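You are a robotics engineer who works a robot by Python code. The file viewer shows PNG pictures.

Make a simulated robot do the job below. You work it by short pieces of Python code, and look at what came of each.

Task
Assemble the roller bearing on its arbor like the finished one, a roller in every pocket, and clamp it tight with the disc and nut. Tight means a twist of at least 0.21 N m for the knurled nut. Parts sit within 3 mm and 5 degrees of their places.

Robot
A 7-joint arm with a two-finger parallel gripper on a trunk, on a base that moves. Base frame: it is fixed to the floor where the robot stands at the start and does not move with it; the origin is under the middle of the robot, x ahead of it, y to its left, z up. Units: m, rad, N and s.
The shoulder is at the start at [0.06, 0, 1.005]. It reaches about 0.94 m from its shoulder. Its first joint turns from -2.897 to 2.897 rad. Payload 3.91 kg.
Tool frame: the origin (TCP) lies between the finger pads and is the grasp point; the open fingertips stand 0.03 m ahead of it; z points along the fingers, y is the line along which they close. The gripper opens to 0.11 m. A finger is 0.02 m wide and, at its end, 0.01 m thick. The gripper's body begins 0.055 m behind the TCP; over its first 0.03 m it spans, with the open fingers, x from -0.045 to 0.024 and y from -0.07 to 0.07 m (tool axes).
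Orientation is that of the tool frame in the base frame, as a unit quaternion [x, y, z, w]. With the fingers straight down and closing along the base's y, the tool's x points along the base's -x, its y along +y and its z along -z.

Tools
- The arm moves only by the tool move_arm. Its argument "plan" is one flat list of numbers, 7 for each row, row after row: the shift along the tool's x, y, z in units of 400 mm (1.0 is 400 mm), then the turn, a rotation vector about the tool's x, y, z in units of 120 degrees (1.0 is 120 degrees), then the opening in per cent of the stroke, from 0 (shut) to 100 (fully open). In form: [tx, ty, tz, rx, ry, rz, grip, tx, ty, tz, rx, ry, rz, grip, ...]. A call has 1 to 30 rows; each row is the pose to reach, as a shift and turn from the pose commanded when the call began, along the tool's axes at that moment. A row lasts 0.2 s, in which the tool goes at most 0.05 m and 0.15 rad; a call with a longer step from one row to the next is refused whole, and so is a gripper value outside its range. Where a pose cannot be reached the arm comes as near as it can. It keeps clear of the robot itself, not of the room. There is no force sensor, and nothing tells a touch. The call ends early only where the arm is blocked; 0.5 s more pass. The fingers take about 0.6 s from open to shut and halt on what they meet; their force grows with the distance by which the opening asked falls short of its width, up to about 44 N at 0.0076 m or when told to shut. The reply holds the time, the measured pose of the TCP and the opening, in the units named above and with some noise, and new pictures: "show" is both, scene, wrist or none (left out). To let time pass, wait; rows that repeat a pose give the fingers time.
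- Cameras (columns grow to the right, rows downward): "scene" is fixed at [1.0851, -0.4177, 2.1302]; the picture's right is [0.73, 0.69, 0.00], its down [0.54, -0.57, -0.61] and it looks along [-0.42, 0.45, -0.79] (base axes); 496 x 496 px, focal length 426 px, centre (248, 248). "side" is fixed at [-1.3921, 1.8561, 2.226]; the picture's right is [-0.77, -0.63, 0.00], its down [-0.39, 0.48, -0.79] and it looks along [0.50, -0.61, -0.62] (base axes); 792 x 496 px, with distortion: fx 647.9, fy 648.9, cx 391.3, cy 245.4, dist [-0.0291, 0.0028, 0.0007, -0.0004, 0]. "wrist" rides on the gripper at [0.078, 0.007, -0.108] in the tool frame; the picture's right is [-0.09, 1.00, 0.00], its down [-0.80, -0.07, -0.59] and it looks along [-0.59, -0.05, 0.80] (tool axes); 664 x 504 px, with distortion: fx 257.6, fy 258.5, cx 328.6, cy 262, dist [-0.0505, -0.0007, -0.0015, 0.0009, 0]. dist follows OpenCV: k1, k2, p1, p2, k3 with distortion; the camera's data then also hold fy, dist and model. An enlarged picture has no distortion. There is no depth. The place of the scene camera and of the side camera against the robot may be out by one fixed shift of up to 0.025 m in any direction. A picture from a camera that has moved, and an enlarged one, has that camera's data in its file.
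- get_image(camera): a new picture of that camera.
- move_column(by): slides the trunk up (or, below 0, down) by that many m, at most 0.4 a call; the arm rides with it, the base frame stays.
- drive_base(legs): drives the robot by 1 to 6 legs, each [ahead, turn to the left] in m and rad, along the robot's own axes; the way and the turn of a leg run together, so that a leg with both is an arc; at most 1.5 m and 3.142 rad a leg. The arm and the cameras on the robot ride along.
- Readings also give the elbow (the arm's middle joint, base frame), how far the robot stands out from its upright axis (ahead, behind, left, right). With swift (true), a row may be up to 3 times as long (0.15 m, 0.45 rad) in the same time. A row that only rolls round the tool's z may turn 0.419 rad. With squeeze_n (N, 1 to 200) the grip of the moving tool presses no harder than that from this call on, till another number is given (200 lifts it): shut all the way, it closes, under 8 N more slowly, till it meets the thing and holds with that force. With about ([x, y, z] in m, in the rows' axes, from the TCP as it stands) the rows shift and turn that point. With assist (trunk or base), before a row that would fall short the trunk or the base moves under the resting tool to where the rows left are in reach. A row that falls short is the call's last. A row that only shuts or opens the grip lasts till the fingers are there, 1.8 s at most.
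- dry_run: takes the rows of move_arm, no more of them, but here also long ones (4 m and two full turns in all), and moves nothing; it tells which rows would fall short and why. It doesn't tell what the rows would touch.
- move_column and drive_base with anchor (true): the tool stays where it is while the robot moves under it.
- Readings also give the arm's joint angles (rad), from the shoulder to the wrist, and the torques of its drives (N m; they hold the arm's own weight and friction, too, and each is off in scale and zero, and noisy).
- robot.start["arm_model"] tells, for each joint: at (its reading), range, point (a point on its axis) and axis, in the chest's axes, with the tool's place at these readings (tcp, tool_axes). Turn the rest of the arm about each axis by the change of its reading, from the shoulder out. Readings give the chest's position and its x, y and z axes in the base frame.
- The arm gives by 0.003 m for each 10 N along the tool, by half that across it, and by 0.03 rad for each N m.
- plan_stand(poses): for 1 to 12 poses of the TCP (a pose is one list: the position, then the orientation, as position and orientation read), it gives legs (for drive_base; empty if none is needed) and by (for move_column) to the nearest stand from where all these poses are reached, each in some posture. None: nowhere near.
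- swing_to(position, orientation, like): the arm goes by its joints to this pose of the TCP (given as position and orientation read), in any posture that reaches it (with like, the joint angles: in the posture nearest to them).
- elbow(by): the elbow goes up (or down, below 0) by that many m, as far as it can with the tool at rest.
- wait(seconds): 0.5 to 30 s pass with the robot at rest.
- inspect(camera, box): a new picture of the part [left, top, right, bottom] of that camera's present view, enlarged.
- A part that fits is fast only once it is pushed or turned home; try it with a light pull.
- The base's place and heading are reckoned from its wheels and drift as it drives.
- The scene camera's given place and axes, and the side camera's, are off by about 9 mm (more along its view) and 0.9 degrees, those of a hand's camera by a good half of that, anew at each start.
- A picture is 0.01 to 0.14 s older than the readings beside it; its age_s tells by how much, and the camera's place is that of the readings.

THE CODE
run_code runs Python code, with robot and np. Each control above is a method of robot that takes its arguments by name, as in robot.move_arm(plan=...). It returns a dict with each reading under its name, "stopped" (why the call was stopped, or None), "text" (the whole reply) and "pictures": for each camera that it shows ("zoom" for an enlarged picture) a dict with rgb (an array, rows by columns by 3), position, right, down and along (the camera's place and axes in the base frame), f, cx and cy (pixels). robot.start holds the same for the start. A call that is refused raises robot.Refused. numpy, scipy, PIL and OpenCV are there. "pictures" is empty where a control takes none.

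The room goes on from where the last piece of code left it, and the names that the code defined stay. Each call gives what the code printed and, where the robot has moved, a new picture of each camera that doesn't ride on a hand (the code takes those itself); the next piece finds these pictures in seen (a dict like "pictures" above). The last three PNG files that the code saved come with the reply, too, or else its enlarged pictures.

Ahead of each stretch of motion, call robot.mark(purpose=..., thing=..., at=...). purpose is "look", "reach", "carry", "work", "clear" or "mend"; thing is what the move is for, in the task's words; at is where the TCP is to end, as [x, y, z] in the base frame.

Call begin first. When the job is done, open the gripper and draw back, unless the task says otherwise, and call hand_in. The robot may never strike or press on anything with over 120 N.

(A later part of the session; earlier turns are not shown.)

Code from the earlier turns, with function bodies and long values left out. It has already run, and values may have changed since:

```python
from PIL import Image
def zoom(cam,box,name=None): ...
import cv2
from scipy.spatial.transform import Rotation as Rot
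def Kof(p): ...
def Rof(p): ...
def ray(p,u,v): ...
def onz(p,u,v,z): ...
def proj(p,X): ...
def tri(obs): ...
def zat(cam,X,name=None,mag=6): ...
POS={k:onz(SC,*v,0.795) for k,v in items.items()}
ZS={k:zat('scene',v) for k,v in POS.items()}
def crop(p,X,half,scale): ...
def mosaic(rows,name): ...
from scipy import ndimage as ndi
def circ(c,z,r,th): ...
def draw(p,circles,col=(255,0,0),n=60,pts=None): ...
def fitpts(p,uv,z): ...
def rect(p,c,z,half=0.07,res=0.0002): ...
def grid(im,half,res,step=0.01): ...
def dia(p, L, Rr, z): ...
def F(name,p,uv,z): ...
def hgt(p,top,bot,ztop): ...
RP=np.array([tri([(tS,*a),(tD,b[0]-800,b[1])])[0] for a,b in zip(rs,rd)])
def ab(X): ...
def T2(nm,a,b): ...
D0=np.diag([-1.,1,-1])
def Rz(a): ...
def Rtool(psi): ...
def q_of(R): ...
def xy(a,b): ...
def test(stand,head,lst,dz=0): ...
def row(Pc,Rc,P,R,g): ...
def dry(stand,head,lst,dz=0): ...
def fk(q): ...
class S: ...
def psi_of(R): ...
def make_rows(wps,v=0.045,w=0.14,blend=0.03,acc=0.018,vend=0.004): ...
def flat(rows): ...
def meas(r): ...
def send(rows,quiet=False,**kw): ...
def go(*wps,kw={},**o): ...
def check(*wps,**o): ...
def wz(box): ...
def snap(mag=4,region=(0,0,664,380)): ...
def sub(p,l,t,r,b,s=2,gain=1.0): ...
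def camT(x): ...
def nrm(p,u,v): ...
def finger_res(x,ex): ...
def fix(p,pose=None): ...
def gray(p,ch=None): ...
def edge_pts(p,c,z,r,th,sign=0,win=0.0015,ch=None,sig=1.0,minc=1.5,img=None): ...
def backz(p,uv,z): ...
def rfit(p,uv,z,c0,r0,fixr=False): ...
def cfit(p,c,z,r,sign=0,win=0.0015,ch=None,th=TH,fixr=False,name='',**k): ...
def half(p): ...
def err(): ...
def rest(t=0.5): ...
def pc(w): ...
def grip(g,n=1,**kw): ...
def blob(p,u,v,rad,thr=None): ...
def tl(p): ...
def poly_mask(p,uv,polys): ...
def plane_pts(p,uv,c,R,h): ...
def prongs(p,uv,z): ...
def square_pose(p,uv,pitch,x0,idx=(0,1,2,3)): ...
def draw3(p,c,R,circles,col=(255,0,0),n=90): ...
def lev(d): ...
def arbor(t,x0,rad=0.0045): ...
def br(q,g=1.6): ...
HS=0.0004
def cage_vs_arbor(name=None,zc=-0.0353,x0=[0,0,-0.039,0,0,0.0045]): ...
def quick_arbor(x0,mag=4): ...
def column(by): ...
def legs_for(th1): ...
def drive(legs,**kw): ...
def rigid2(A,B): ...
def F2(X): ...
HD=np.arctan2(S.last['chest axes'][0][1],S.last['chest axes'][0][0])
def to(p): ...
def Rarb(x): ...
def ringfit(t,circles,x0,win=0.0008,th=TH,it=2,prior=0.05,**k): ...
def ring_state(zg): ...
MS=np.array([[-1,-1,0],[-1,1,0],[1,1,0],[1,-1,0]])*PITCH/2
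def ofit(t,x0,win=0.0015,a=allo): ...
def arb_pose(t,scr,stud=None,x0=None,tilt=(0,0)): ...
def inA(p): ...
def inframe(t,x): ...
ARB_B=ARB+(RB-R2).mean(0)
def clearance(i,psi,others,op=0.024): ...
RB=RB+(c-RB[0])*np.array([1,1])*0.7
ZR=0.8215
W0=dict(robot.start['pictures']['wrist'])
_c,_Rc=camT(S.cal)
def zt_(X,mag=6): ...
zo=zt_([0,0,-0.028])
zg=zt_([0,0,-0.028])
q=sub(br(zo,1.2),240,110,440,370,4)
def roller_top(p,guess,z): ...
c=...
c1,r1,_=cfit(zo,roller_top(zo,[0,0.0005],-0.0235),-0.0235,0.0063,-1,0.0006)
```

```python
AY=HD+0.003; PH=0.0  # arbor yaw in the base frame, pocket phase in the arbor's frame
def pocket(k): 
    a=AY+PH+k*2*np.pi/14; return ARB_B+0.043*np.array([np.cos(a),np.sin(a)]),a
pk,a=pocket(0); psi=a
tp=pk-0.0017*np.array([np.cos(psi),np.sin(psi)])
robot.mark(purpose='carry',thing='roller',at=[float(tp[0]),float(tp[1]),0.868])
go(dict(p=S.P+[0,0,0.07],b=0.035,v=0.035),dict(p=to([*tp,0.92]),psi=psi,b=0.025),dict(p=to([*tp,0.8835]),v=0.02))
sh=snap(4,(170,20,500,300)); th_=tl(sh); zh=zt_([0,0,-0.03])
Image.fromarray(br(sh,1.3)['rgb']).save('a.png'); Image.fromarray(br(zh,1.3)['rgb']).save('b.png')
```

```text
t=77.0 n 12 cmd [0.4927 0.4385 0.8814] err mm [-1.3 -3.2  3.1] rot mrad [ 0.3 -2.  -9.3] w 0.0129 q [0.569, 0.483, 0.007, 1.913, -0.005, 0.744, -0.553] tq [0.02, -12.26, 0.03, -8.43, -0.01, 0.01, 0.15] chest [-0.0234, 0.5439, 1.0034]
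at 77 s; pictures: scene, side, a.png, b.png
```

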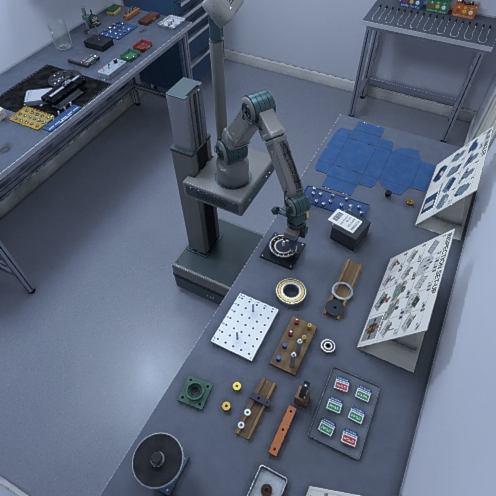

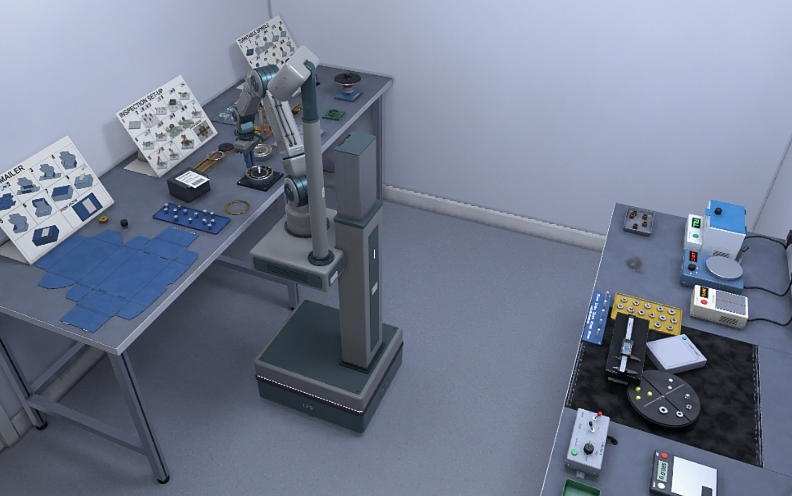

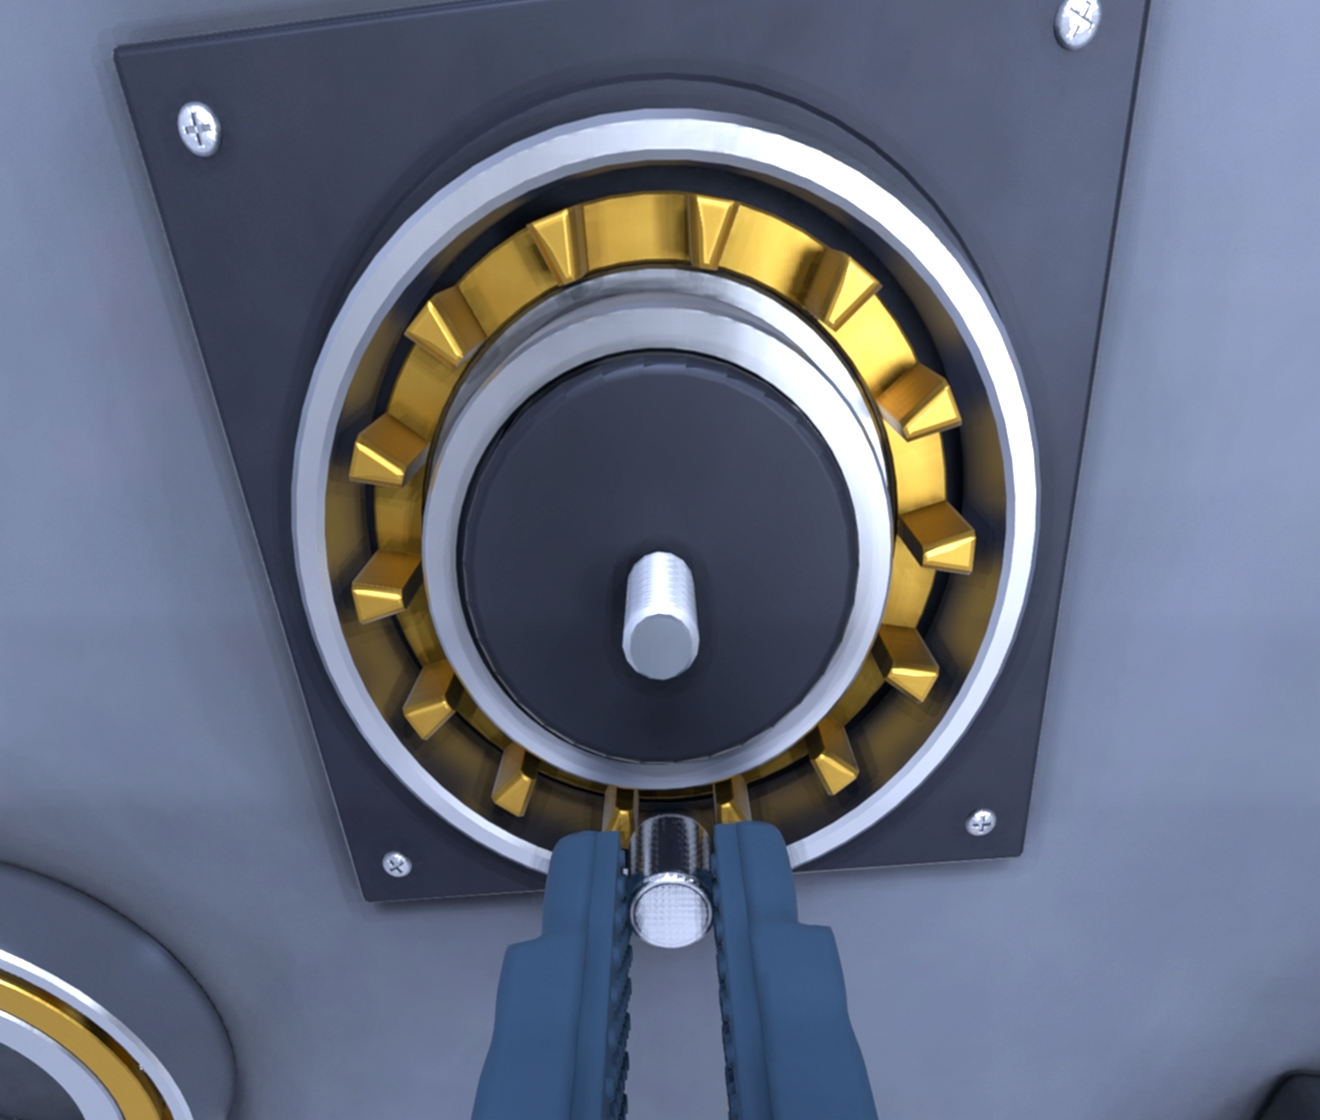

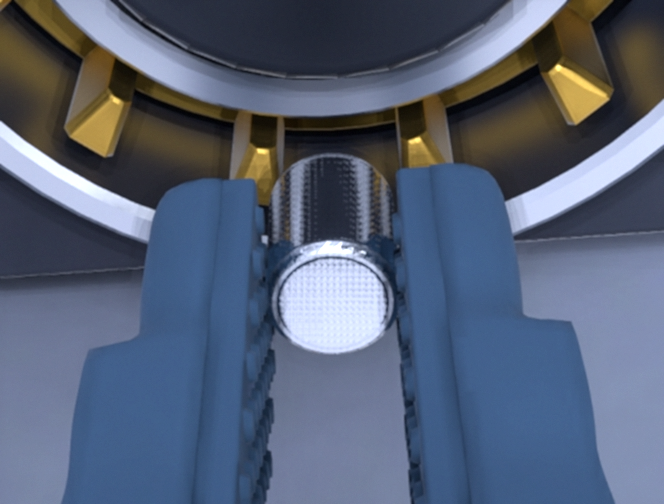

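```python
def find_screw(p,X):
    d=np.dot(X-p['position'],p['along']); R_=int(0.0042*p['f']/d); u,v=proj(p,X)[0]; H,W=p['rgb'].shape[:2]
    if not(R_+4<u<W-R_-4 and R_+4<v<H-R_-4): return None
    b=blob(p,u,v,R_+14)
    if b is None: return None
    b=blob(p,*b,R_)
    if b is None: return None
    z=X[2]; c=backz(p,b[None],z)[0]; th=np.linspace(0,2*np.pi,24,endpoint=False); G=gray(p)
    val=lambda r:(lambda uv:ndi.map_coordinates(G,[uv[:,1],uv[:,0]],order=1,mode='nearest'))(proj(p,circ(c,z,r,th)))
    i_,o_=val(0.0022),val(0.0043); Bl=p['rgb'][...,2].astype(float)-p['rgb'][...,0]
    uv=proj(p,circ(c,z,0.0043,th)); bl=ndi.map_coordinates(Bl,[uv[:,1],uv[:,0]],order=1,mode='nearest')
    ok=(np.percentile(i_,15)>np.median(o_)*1.25) and (o_.max()<np.median(o_)*1.45) and bl.max()<np.median(bl)+14 and np.linalg.norm(c[:2]-X[:2])<0.004
    return b if ok else None
def prong_edges(ph,cc=(0,0),h=0.0226,w=0.0075):
    a=ph+(np.arange(14)+0.5)*2*np.pi/14; out=[]
    for rho in np.linspace(0.041,0.0465,5):
        t=(rho*np.sin(np.pi/14)-w)/np.cos(np.pi/14)
        for s in (-1,1): out.append(np.c_[cc[0]+rho*np.cos(a)-s*t*np.sin(a),cc[1]+rho*np.sin(a)+s*t*np.cos(a),np.full(14,h)])
    return np.array(out)
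def cage_phase(v,ph0,span=0.07):
    A=ndi.gaussian_filter(v['rgb'].astype(np.float32),(1,1,0)); Br=A[...,0]-A[...,2]; phs=ph0+np.arange(-span,span,0.001); sc=[]
    def smp(X): uv=proj(v,X.reshape(-1,3)); return ndi.map_coordinates(Br,[uv[:,1],uv[:,0]],order=1,mode='nearest').reshape(X.shape[:2])
    for ph in phs:
        d=smp(prong_edges(ph,w=0.0079))-smp(prong_edges(ph,w=0.0071)); sc.append(np.clip(d,-25,25).mean())
    sc=ndi.gaussian_filter1d(np.array(sc),2); return phs[np.argmax(sc)],sc.max()
def see_arbor(t,x0,show=None,k=None,ph0=0.0,roller=None):
    x=np.array(x0,float)
    for it in range(2):
        scr={i:b for i in range(4) if (b:=find_screw(t,x[:3]+Rarb(x)@MS[i])) is not None}
        if len(scr)>=2: x,e_=arb_pose(t,scr,None,x,tuple(x0[3:5]))
        else: e_=99
    v=inframe(t,x)
    ci,ri,_=cfit(v,[0,0],0.0226,0.0357,-1,0.001,name=None); co,ro,_=cfit(v,[0,0],0.0254,0.0549,-1,0.001,name=None)
    ph,q_=cage_phase(v,ph0)
    print('screws',list(scr),'res %.2f'%e_,'x',np.round(x*1e3,2),'| inner',np.round(ci*1e3,2),'%.2f'%(2e3*ri),'outer',np.round(co*1e3,2),'%.2f'%(2e3*ro),'| phase %.2f deg q %.1f'%(np.degrees(ph),q_))
    if show:
        im=draw(br(v,1.3),[(ci,0.0226,ri),(co,0.0254,ro),((0,0),0.054,0.004)],n=48)
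        for u,w_ in proj(v,prong_edges(ph).reshape(-1,3)): cv2.circle(im,(int(round(u*16)),int(round(w_*16))),16,(0,0,255),-1,cv2.LINE_AA,4)
        for b in scr.values(): cv2.drawMarker(im,(int(b[0]),int(b[1])),(0,255,0),cv2.MARKER_CROSS,9,1)
        Image.fromarray(im).save(show)
    return dict(x=x,v=v,ci=ci,co=co,ph=ph,n=len(scr),res=e_)
O=see_arbor(th_,[-0.041,0.001,-0.074,0,0,0.008],'a.png')
for z in (-0.022,-0.023,-0.024):
    c1,r1,_=cfit(zh,roller_top(zh,[0.001,0.0],z),z,0.0063,-1,0.0006,name='z %.4f bright disc'%z)
```

```text
screws [0, 2, 3] res 0.31 x [-40.25   1.29 -75.57   1.92   3.9   11.26] | inner [ 0.65 -0.75] 70.93 outer [ 0.71 -0.05] 109.95 | phase 0.29 deg q 13.8
z -0.0220 bright disc c [ 0.0011 -0.    ] D 12.45 med 0.00 n 179
z -0.0230 bright disc c [ 0.0018 -0.0001] D 12.54 med 0.04 n 179
z -0.0240 bright disc c [ 0.0024 -0.0001] D 12.64 med 0.03 n 179
at 77 s; pictures: a.png
```

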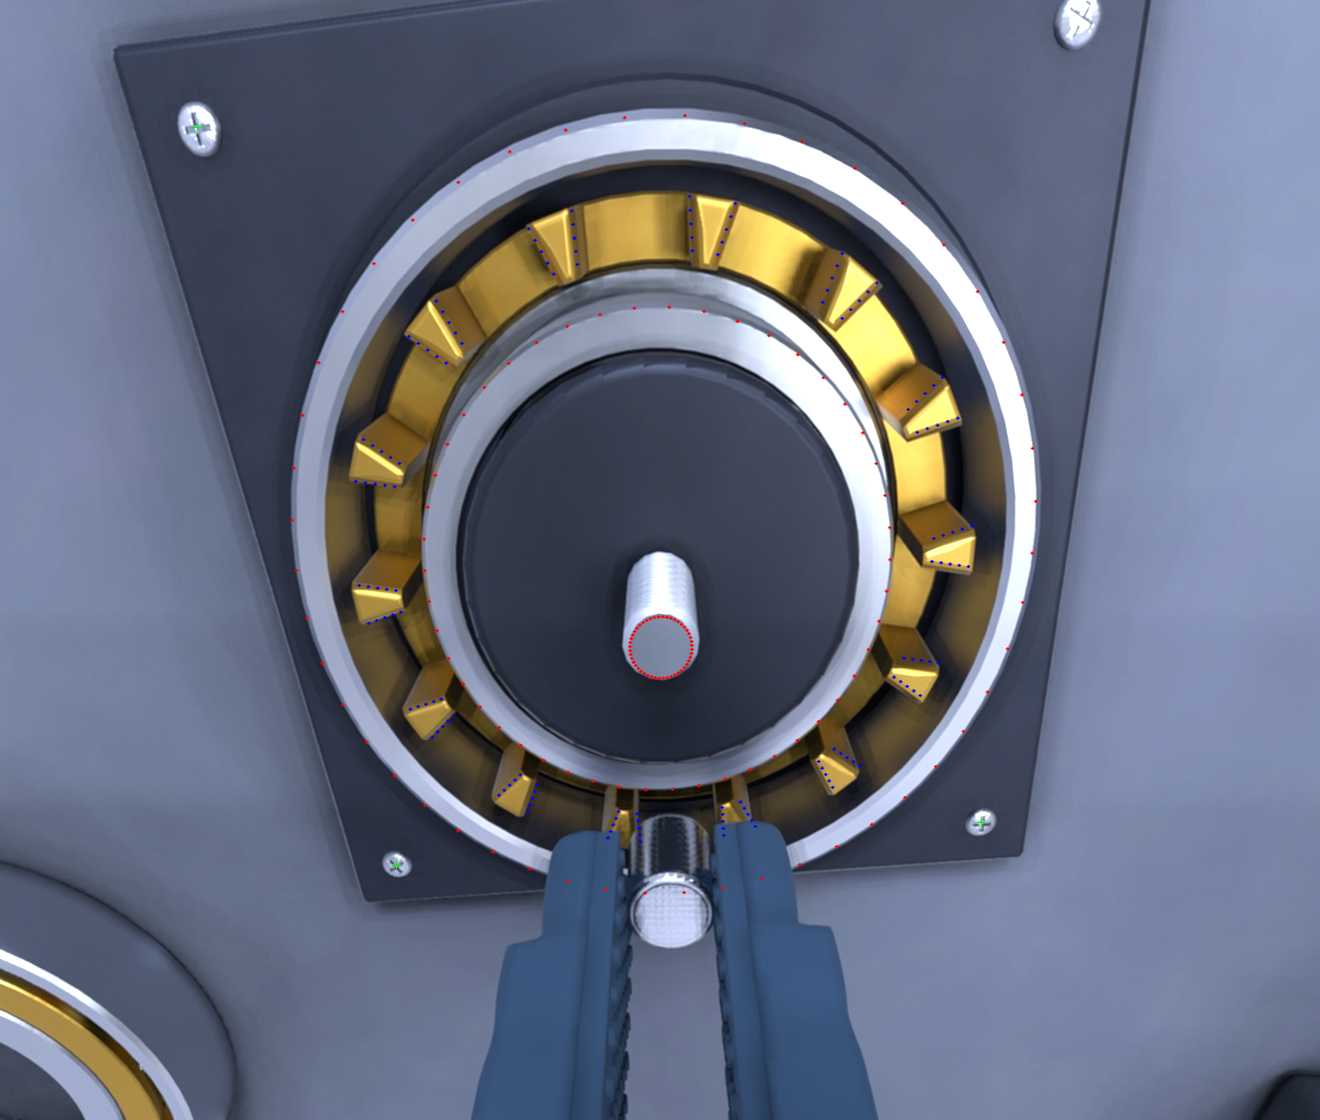

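```python
def pocket_in_tool(O,k):
    a=O['ph']+k*2*np.pi/14; return O['x'][:3]+Rarb(O['x'])@np.array([0.0431*np.cos(a)+0.0002,0.0431*np.sin(a),0.023-HS])
LOG=[]
def logobs(tag,O):
    Lw=S.R@D0; Ac=S.P+Lw@O['x'][:3]; Pm,Rm=meas(S.last); Am=Pm+Lw@O['x'][:3]
    LOG.append((tag,psi_of(S.R),Ac,Am,psi_of(S.R)+O['x'][5],O['ph'])); print('   arbor by cmd',Ac*1e3,'by meas',Am*1e3)
logobs('hover0',O); print(pocket_in_tool(O,0)*1e3)
d=lev([0.0009,0.0014,0]); Pa=S.P.copy()
send([(Pa+d*k+[0,0,-z],S.R,S.g) for k,z in ((0.9,0.003),(1,0.007),(1,0.0105),(1,0.014),(1,0.0168))])
si=snap(4,(170,0,500,300)); ti=tl(si); zi_=zt_([0,0,-0.03])
O=see_arbor(ti,[-0.0412,0.0,-0.0585,0,0,0.011],'a.png'); logobs('in0',O); print(pocket_in_tool(O,0)*1e3)
c1,r1,_=cfit(zi_,roller_top(zi_,[0.001,0.0],-0.0228),-0.0228,0.0063,-1,0.0006,name='disc')
Image.fromarray(br(zi_,1.3)['rgb']).save('b.png')
```

```text
arbor by cmd [453.8252 427.9381 805.8308] by meas [452.544  424.7093 808.9308]
[  3.1293   1.9504 -53.1368]
t=78.3 n 5 cmd [0.4931 0.4401 0.8646] err mm [ 0.4 -1.3  4.2] rot mrad [-1.7 -2.3 -7. ] w 0.0129 q [0.562, 0.511, 0.007, 1.929, -0.007, 0.7, -0.546] tq [0.23, -11.97, -0.05, -7.49, 0.08, 0.33, 0.09] chest [-0.0234, 0.5439, 1.0033] 
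screws [0, 1, 2, 3] res 0.44 x [-40.9   -2.2  -58.47   3.09   5.49  10.65] | inner [-0.01 -0.1 ] 70.93 outer [0.34 0.01] 110.19 | phase 1.32 deg q 10.3
   arbor by cmd [454.6789 426.0099 806.1275] by meas [455.0487 424.6785 810.3275]
[  2.4958  -0.8203 -36.1059]
disc c [ 0.0016 -0.0001] D 12.52 med 0.03 n 179
at 78 s; pictures: scene, side, a.png, b.png
```

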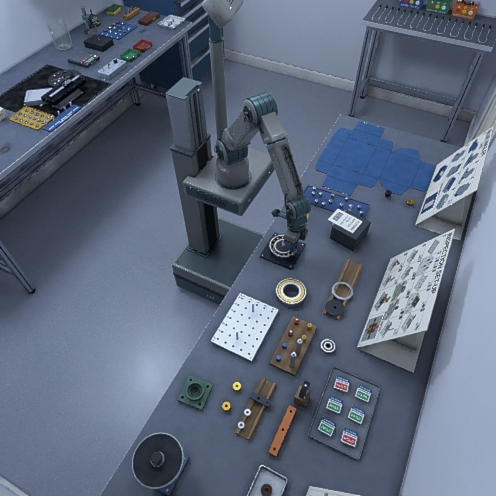

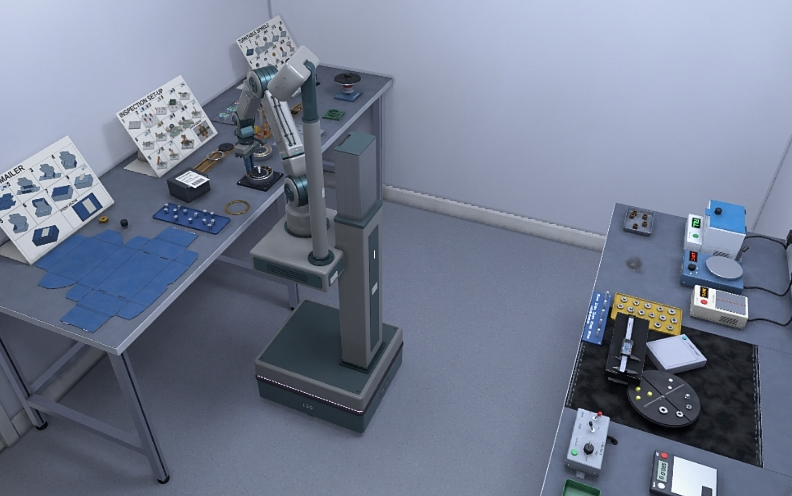

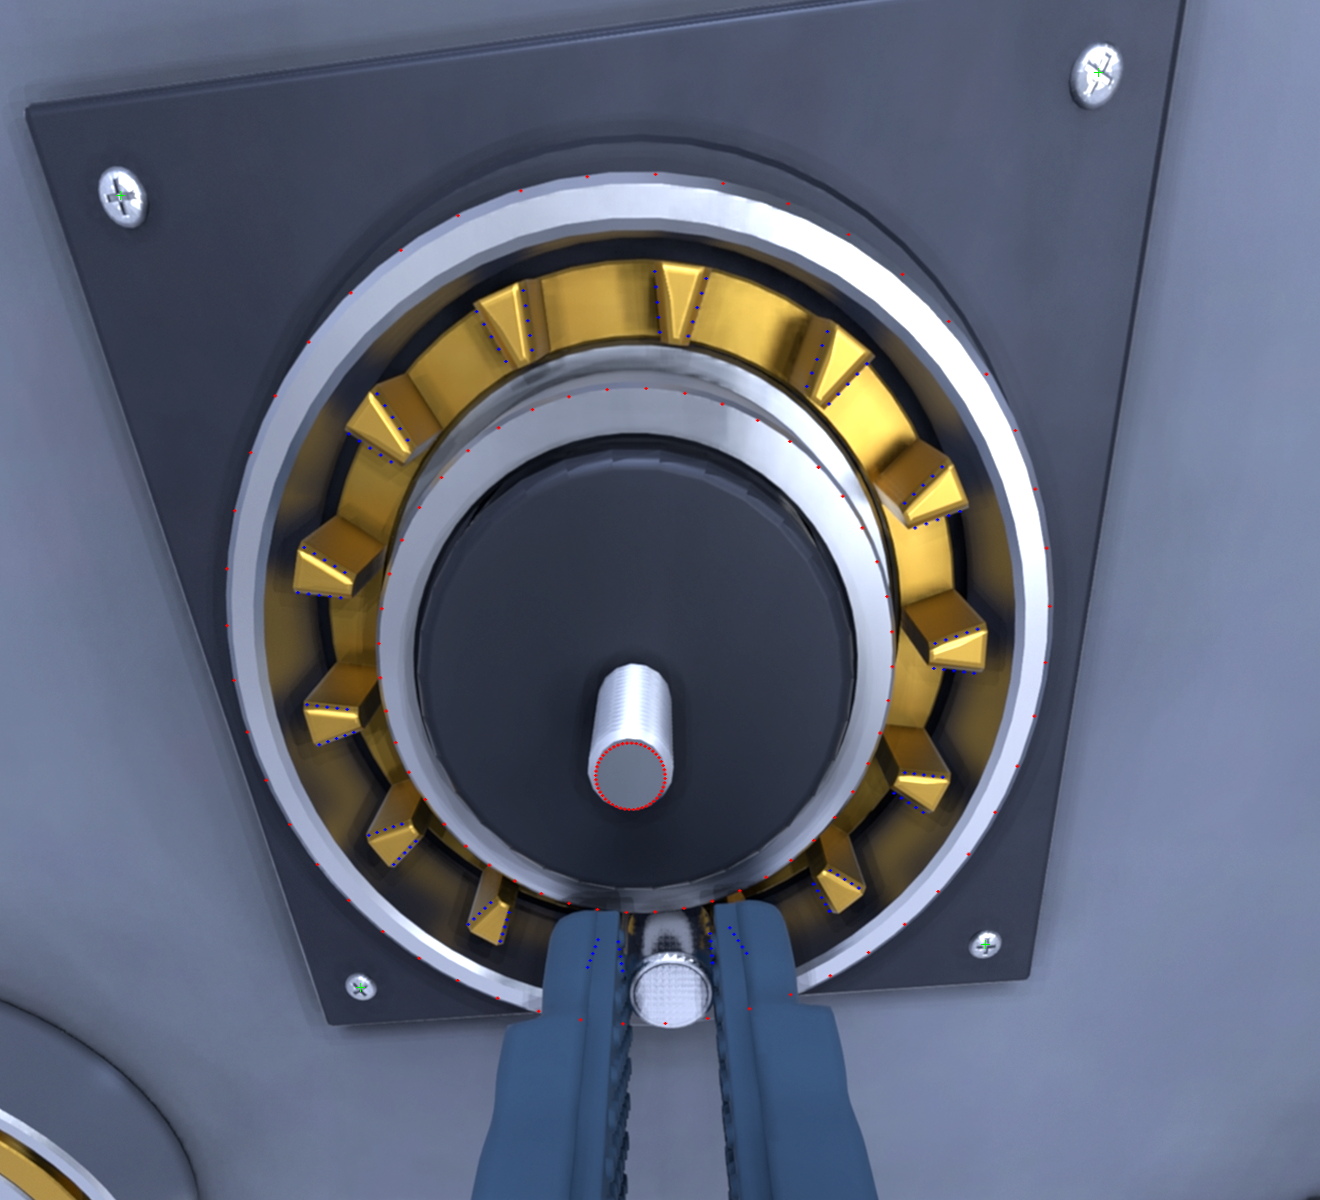

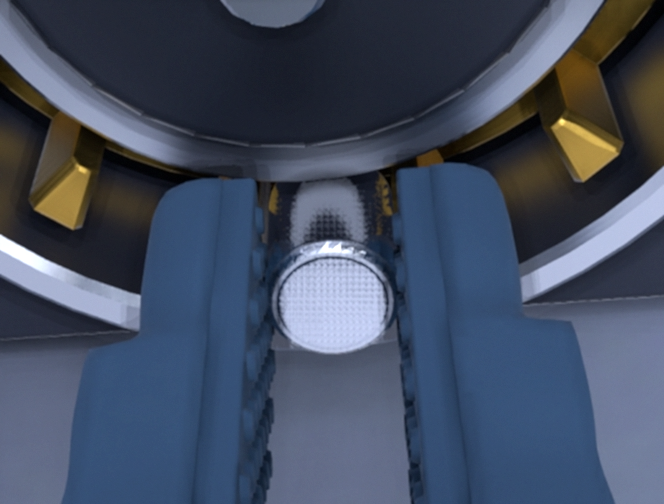

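```python
robot.mark(purpose='clear',thing='roller',at=[float(S.P[0]),float(S.P[1]),0.92])
grip(pc(0.024))
sr=snap(4,(170,0,500,300)); tr=tl(sr); zr_=zt_([0,0,-0.035])
O=see_arbor(tr,O['x'],'a.png',ph0=O['ph']); logobs('rel0',O); pt=pocket_in_tool(O,0); print(pt*1e3)
for z in (pt[2]-0.001,pt[2],pt[2]+0.001):
    c1,r1,_=cfit(zr_,roller_top(zr_,pt,z),z,0.0063,-1,0.0006,name='disc %.4f'%z)
Image.fromarray(br(zr_,1.3)['rgb']).save('b.png')
```

```text
t=78.9 n 1 cmd [0.4931 0.4401 0.8646] err mm [ 0.4 -1.2  4.1] rot mrad [-1.7 -2.3 -7. ] w 0.0239 q [0.562, 0.511, 0.007, 1.929, -0.007, 0.698, -0.545] tq [0.87, -11.77, -0.07, -8.69, 0.08, 0.24, 0.08] chest [-0.0235, 0.5439, 1.0033] 
screws [0, 1, 2, 3] res 0.05 x [-40.84  -2.29 -58.33   2.97   5.6   10.41] | inner [-0.03 -0.11] 70.91 outer [ 0.41 -0.01] 110.19 | phase 2.18 deg q 14.5
   arbor by cmd [454.7614 425.9411 806.2694] by meas [455.1312 424.7096 810.3694]
[  2.5309  -0.2722 -35.9671]
disc -0.0370 c [ 0.0026 -0.0005] D 12.68 med 0.06 n 180
disc -0.0360 c [ 0.002  -0.0004] D 12.59 med 0.05 n 180
disc -0.0350 c [ 0.0013 -0.0004] D 12.52 med 0.06 n 180
at 79 s; pictures: scene, side, a.png, b.png
```

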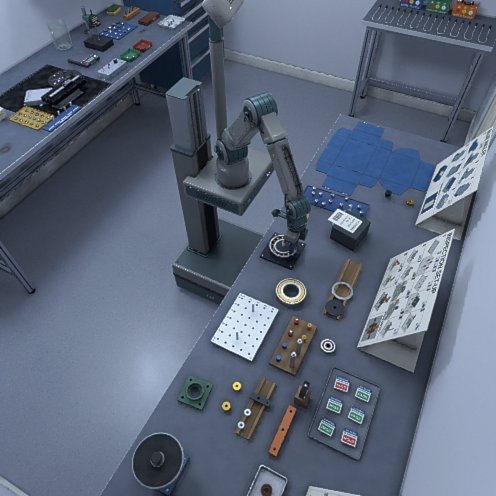

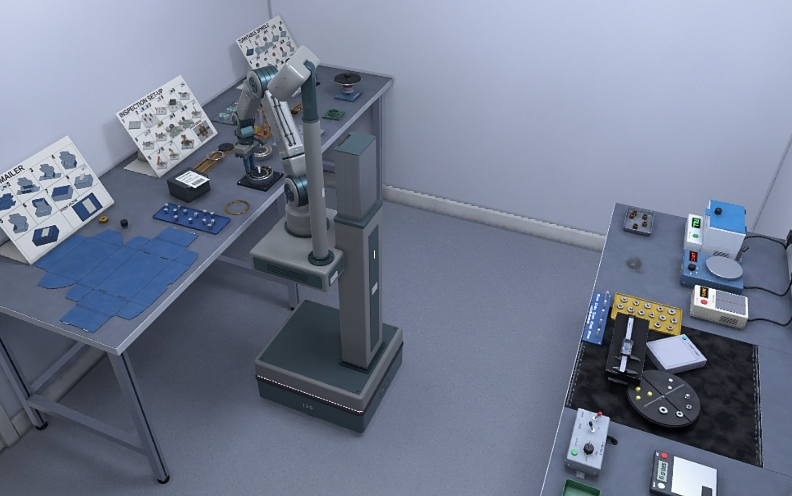

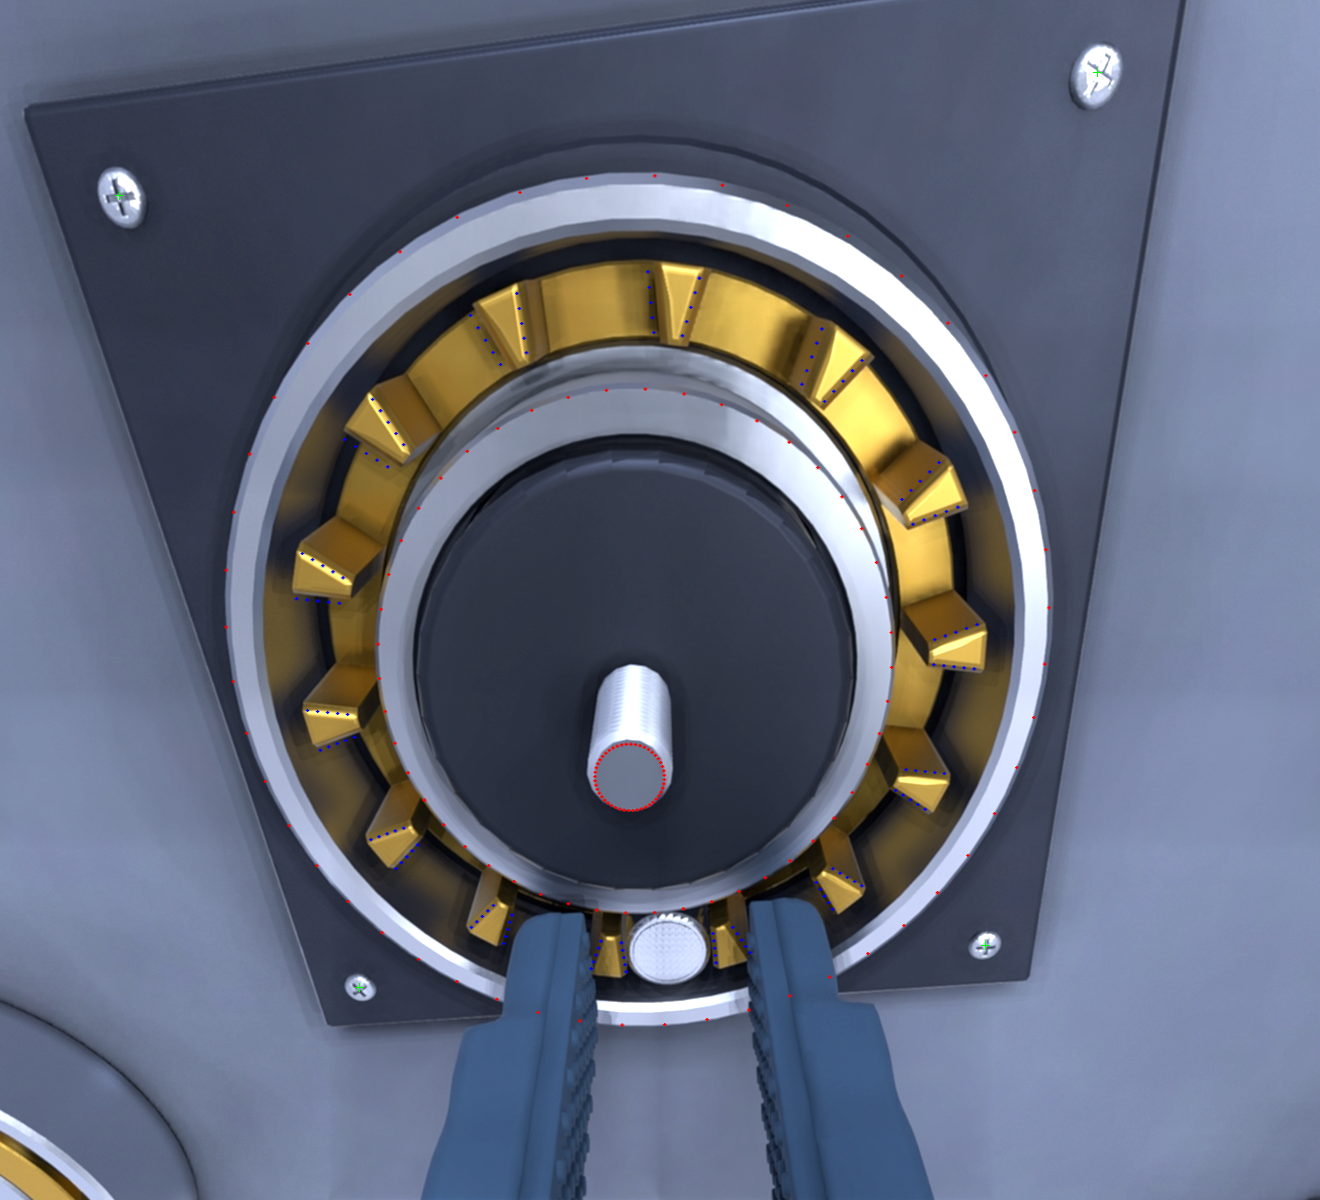

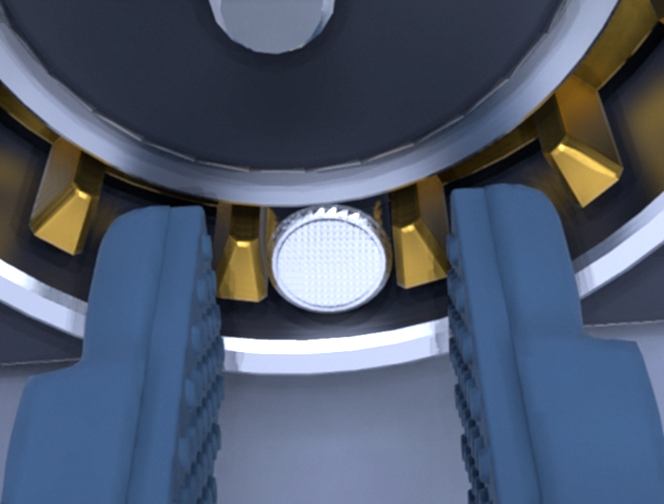

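```python
def cage_phase(v,ph0,span=0.06):
    A=ndi.gaussian_filter(v['rgb'].astype(np.float32),(1.5,1.5,0)); Br=A[...,0]-A[...,2]
    def smp(X): uv=proj(v,X.reshape(-1,3)); return ndi.map_coordinates(Br,[uv[:,1],uv[:,0]],order=1,mode='nearest').reshape(X.shape[:2])
    def sc(p): return np.clip(smp(prong_edges(p[0],p[1:],w=0.0078))-smp(prong_edges(p[0],p[1:],w=0.0070)),-30,30).mean()
    G=[(ph,cx,cy) for ph in ph0+np.arange(-span,span,0.005) for cx in np.arange(-0.0009,0.001,0.0003) for cy in np.arange(-0.0009,0.001,0.0003)]
    s=np.array([sc(g) for g in G]); w=np.exp((s-s.max())/0.6); p=(np.array(G)*w[:,None]).sum(0)/w.sum(); S.cc=p[1:]
    return p[0],s.max()
_sa=see_arbor
def see(t,x0,show=None,ph0=0.0):
    O=_sa(t,x0,None,ph0=ph0); O['cc']=S.cc.copy()
    if show:
        v=O['v']; im=draw(br(v,1.3),[(O['ci'],0.0226,0.0355),((0,0),0.054,0.004)],n=36)
        for u,w_ in proj(v,prong_edges(O['ph'],O['cc']).reshape(-1,3)): cv2.circle(im,(int(round(u*16)),int(round(w_*16))),20,(0,0,255),-1,cv2.LINE_AA,4)
        O['im']=im
    return O
def pocket_in_tool(O,k):
    a=O['ph']+k*2*np.pi/14; u=np.array([np.cos(a),np.sin(a)]); tn=np.array([-u[1],u[0]])
    q=0.0430*u+tn*(tn@O['cc'])+u*(u@np.array([0.0002,0]))
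    return O['x'][:3]+Rarb(O['x'])@np.r_[q,0.023-HS]
for t,x0 in ((th_,[-0.041,0.001,-0.075,0,0,0.011]),(ti,[-0.041,-0.002,-0.0585,0,0,0.011]),(tr,[-0.041,-0.002,-0.0585,0,0,0.011])):
    O=see(t,x0,'x',ph0=0.02); print(O['cc']*1e3,pocket_in_tool(O,0)*1e3)
Image.fromarray(O['im']).save('a.png'); PH=O['ph']
left=list(range(1,14)); plan_=[]
def kpsi(k): return ((k*360/14+90)%180)-90
for k in [5,9,2,3,10,8,1,7,13,6,12,11,4]:
    best=None
    for i in left:
        for a in range(-90,91,5):
            cl=clearance(i,HD+np.radians(a),[j for j in left if j!=i])
            if cl>=0.0065:
                cost=abs(a-kpsi(k))+(0.3*abs(a-plan_[-1][3]) if plan_ else 0)+60*np.linalg.norm(RB[i]-RB[0])-min(cl,0.012)*500
                if best is None or cost<best[0]: best=(cost,i,a,cl)
    left.remove(best[1]); plan_.append((k,best[1],best[2],kpsi(k),round(best[3]*1e3)))
for p_ in plan_: print(p_)
```

```text
screws [0, 2, 3] res 0.31 x [-40.25   1.29 -75.57   1.92   3.9   11.26] | inner [ 0.65 -0.75] 70.93 outer [ 0.71 -0.05] 109.95 | phase 0.07 deg q 18.7
[-0.184  -0.6325] [  3.0395   1.1577 -53.138 ]
screws [0, 1, 2, 3] res 0.44 x [-40.9   -2.2  -58.47   3.09   5.49  10.65] | inner [-0.01 -0.1 ] 70.93 outer [0.34 0.01] 110.19 | phase 1.86 deg q 15.9
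[-0.7216  0.0355] [  2.3776  -0.3547 -36.1038]
screws [0, 1, 2, 3] res 0.42 x [-40.85  -2.29 -58.33   2.65   5.27  10.4 ] | inner [-0.03 -0.12] 70.91 outer [0.36 0.01] 110.23 | phase 1.88 deg q 20.7
[-0.703   0.0441] [  2.4265  -0.413  -35.9537]
(5, 1, -50, -51.428571428571416, 8)
(9, 2, 50, 51.428571428571445, 11)
(2, 3, 50, 51.428571428571445, 22)
(3, 6, 75, 77.14285714285714, 15)
(10, 7, 75, 77.14285714285717, 30)
(8, 4, 25, 25.714285714285722, 13)
(1, 5, 25, 25.714285714285722, 59)
(7, 8, 0, 0.0, 17)
(13, 9, -25, -25.714285714285722, 23)
(6, 12, -25, -25.714285714285722, 11)
(12, 10, -50, -51.428571428571445, 11)
(11, 11, -75, -77.14285714285717, 22)
(4, 13, -75, -77.14285714285714, 1000)
at 79 s; pictures: a.png
```

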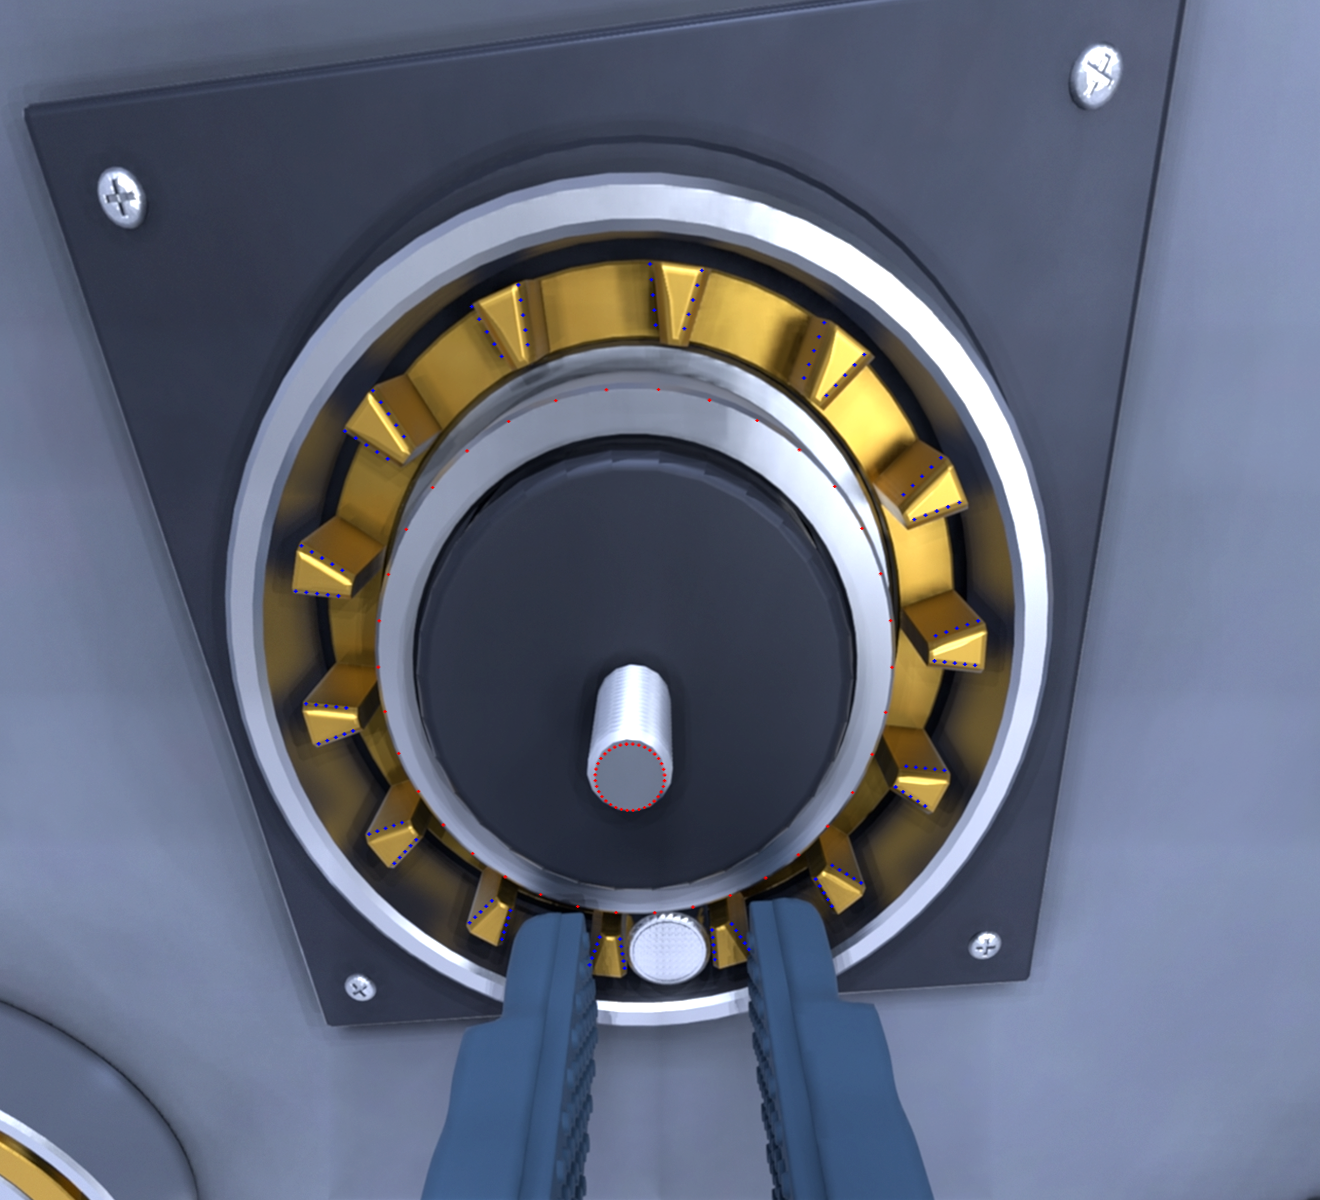

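```python
TB=[np.array([0.0008,0.0018,-0.0028]),np.array([0.0025,0.0028,-0.0032])]   # roller by commanded frame minus RB / 0.822
def Acmd(): return np.mean([l[2] for l in LOG if not l[0].startswith('rel')],0)
def AYc(): return np.median([l[4] for l in LOG])
def disc(p,guess,zprior,sig=0.0007):
    c,r,uv=cfit(p,roller_top(p,guess,zprior),zprior,0.0063,-1,0.0006,name=None)
    e=rfit(p,uv,zprior,c,r); H=p['position'][2]-zprior; zs=p['position'][2]-H*0.0063/r
    w=(1/0.0005**2)/(1/0.0005**2+1/sig**2) if e[2]<0.09 and abs(zs-zprior)<0.003 else 0; z=w*zs+(1-w)*zprior
    cc=p['position'][:2]+(c-p['position'][:2])*(p['position'][2]-z)/H
    return np.r_[cc,z],(round(2e3*r,2),round(e[2],2),e[3],round(zs*1e3,1))
def tray_ok(i):
    p=zat('scene',POS['tray']); q=ZS['tray']; u,v=proj(q,RP[i])[0].astype(int)
    A=cv2.GaussianBlur(gray(p),(0,0),1.5)[v-16:v+16,u-16:u+16]; B=cv2.GaussianBlur(gray(q),(0,0),1.5)[v-16:v+16,u-16:u+16]
    return np.corrcoef(A.ravel(),B.ravel())[0,1]
def pick(i,a):
    cc=tray_ok(i); print('roller',i,'in place %.2f'%cc); assert cc>0.75
    psi=HD+np.radians(a); tb=np.mean(TB,0); tp=RB[i]+tb[:2]; zc=0.934 if RB[i][0]>0.45 else 0.912
    robot.mark(purpose='reach',thing='roller',at=[float(RB[i][0]),float(RB[i][1]),0.845])
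    go(dict(p=[*S.P[:2],zc],b=0.03,v=0.035),dict(p=[*tp,zc],psi=psi,b=0.04),dict(p=[*tp,0.822+tb[2]+0.0228],v=0.02),kw=dict(quiet=True))
    zo=zt_([0,0,-0.028]); zp=0.8222-meas(S.last)[0][2]; zp=0.5*zp+0.5*(-0.0228)
    c,info=disc(zo,[0,0],zp); print('  open',np.round(c*1e3,2),info); S.im=[br(zo,1.3)['rgb']]
    assert abs(c[0])<0.0045 and abs(c[1])<0.004 and info[2]>120
    TB.append(S.P+S.R@D0@c-np.r_[RB[i],0.822])
    grip(0,squeeze_n=15,quiet=True)
    zg=zt_([0,0,-0.028]); c,info=disc(zg,[c[0],0],c[2],0.0004); print('  held',np.round(c*1e3,2),info,'w',S.last['width']); S.im.append(br(zg,1.3)['rgb'])
    assert 0.011<S.last['width']<0.0145
    S.roll=c; S.zc=zc
def guess():
    Lw=S.R@D0; return np.r_[Lw.T@(Acmd()-S.P),0.002,0.004,AYc()-psi_of(S.R)]
def look(tag,k):
    g=guess(); far_=g[0]<0
    s=snap(4,(110,0,560,300) if far_ else (130,90,540,350)); O=see(tl(s),g,'x',ph0=PH); O['s']=s
    if O['n']>=2 and O['res']<1.5: logobs(tag,O)
    return O
def hover(k):
    a=AYc()+PH+k*2*np.pi/14; psi=HD+np.radians(kpsi(k))+PH; A=Acmd()
    tp=A[:2]+0.043*np.array([np.cos(a),np.sin(a)])-(Rz(psi)@np.r_[S.roll[:2],0])[:2]; z=A[2]-HS+0.0305+0.020-S.roll[2]
    robot.mark(purpose='carry',thing='roller',at=[float(tp[0]),float(tp[1]),0.868])
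    go(dict(p=[*S.P[:2],S.zc+0.003],b=0.035,v=0.035),dict(p=[*tp,S.zc+0.003],psi=psi,b=0.03),dict(p=[*tp,z],v=0.02),kw=dict(quiet=True))
    O=look('hover',k); zh=zt_([0,0,-0.03]); c,info=disc(zh,S.roll,S.roll[2],0.0004); S.im.append(br(zh,1.3)['rgb'])
    pt=pocket_in_tool(O,k); print('  hover roller',np.round(c*1e3,2),info,'pocket',np.round(pt*1e3,2)); S.O=O; S.res=pt-c; S.roll=c
    return O
def outimg():
    ims=S.im+[np.zeros_like(S.im[0])]*(6-len(S.im)); top=np.vstack([np.hstack([i[60:440,150:520] for i in ims[:3]]),np.hstack([i[60:440,150:520] for i in ims[3:6]])])
    o=S.O['im']; o=cv2.resize(o,(int(o.shape[1]*760/o.shape[0]),760),interpolation=cv2.INTER_AREA); return np.hstack([top,o])
k,i,a,_,_=plan_[0]
pick(i,a); O=hover(k)
Image.fromarray(outimg()).save('a.png')
```

```text
roller 1 in place 1.00
  open [  1.14  -0.66 -21.95] (np.float64(12.96), np.float64(0.08), 180, np.float64(-18.3))
  held [  1.68  -0.05 -21.95] (np.float64(12.66), np.float64(0.1), 176, np.float64(-21.3)) w 0.0131
screws [] res 99.00 x [ 44.68   0.53 -72.05   2.     4.   878.43] | inner [-0.25  0.21] 71.03 outer [1.09 0.56] 109.30 | phase 2.02 deg q 1.8
  hover roller [  1.71  -0.05 -21.96] (np.float64(12.6), np.float64(0.06), 179, np.float64(-22.0)) pocket [  1.9   -0.05 -49.28]
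at 86 s; pictures: scene, side
```

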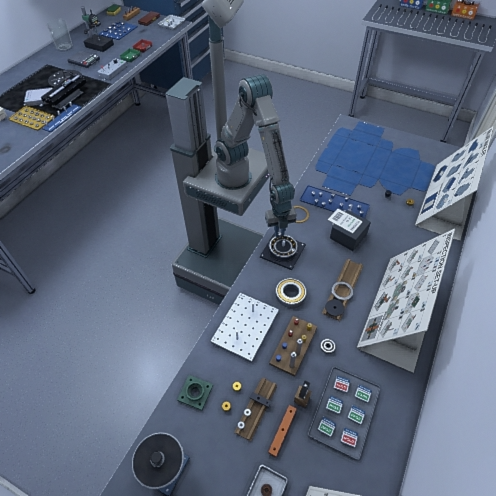

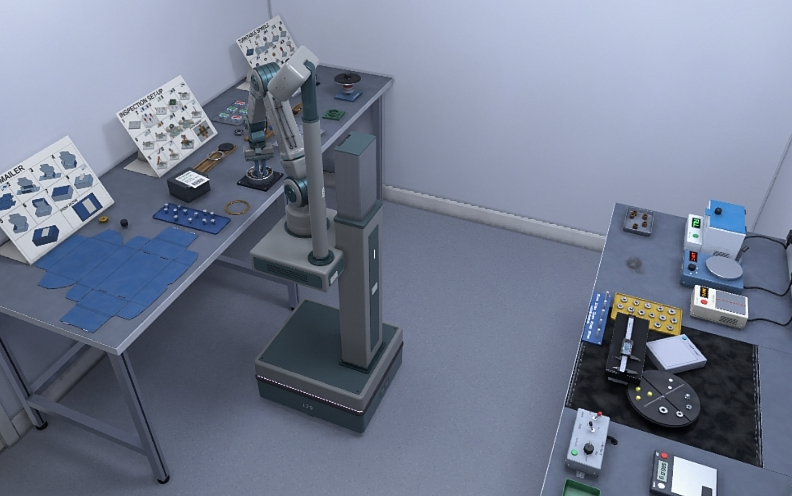

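View /workdir/runs/start0/a.png

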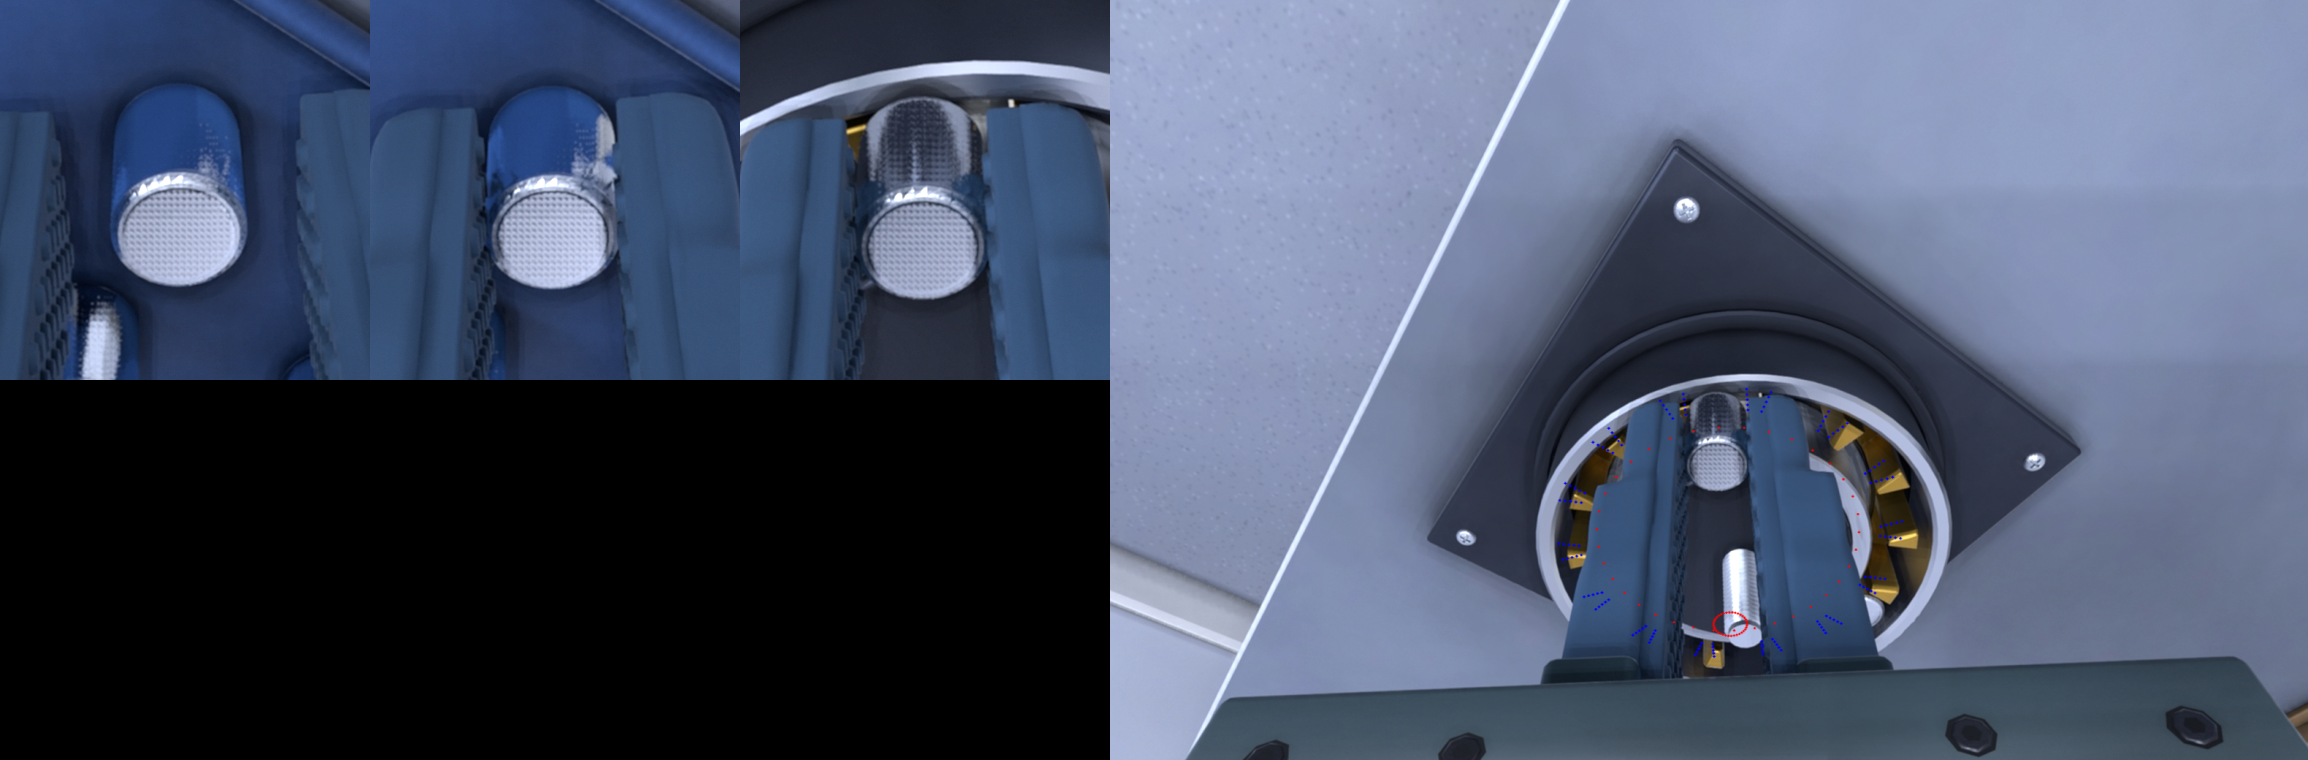

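```python
def coarse(t,x0):
    """shift the guess so that bright blobs lie at the screws"""
    G=gray(t); D=ndi.gaussian_filter(G,6)-ndi.gaussian_filter(G,22); best=None; H,W=G.shape
    for dx in np.arange(-0.01,0.0101,0.001):
        for dy in np.arange(-0.01,0.0101,0.001):
            uv=proj(t,x0[:3]+[dx,dy,0]+MS@Rarb(x0).T); s=np.clip(ndi.map_coordinates(D,[uv[:,1],uv[:,0]],order=1),0,60).sum()
            if best is None or s>best[0]: best=(s,dx,dy)
    x=np.array(x0); x[:2]+=best[1:]; return x
def look(tag,k,s=None):
    g=guess(); far_=g[0]<0
    if s is None: s=snap(4,(110,0,560,300) if far_ else (130,90,540,350))
    t=tl(s); O=see(t,coarse(t,g),'x',ph0=PH); O['s']=s
    if O['n']>=2 and O['res']<1.5: logobs(tag,O)
    return O
print(guess()*1e3,err()*1e3,Rot.from_matrix(meas(S.last)[1]@S.R.T).as_rotvec()*1e3)
O=look('hover',5,S.O['s']); S.O=O; print(O['cc'],pocket_in_tool(O,5)*1e3)
Image.fromarray(O['im'][100:,300:1500]).save('a.png')
```

```text
[ 44.6766   0.5326 -72.05     2.       4.     878.4312] [-4.5425 -2.9203  1.8708] [ 0.7952 -4.3988 -8.1202]
screws [0, 1, 2] res 0.23 x [ 47.06   3.83 -70.33  -0.83   1.12 879.38] | inner [-0.65 -0.52] 71.95 outer [ 0.67 -0.47] 110.52 | phase 1.45 deg q 11.8
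   arbor by cmd [458.035  428.4673 807.7022] by meas [453.4924 425.547  809.5731]
[-0.0002 -0.0001] [  4.2132   3.3491 -47.6786]
at 86 s; pictures: a.png
```

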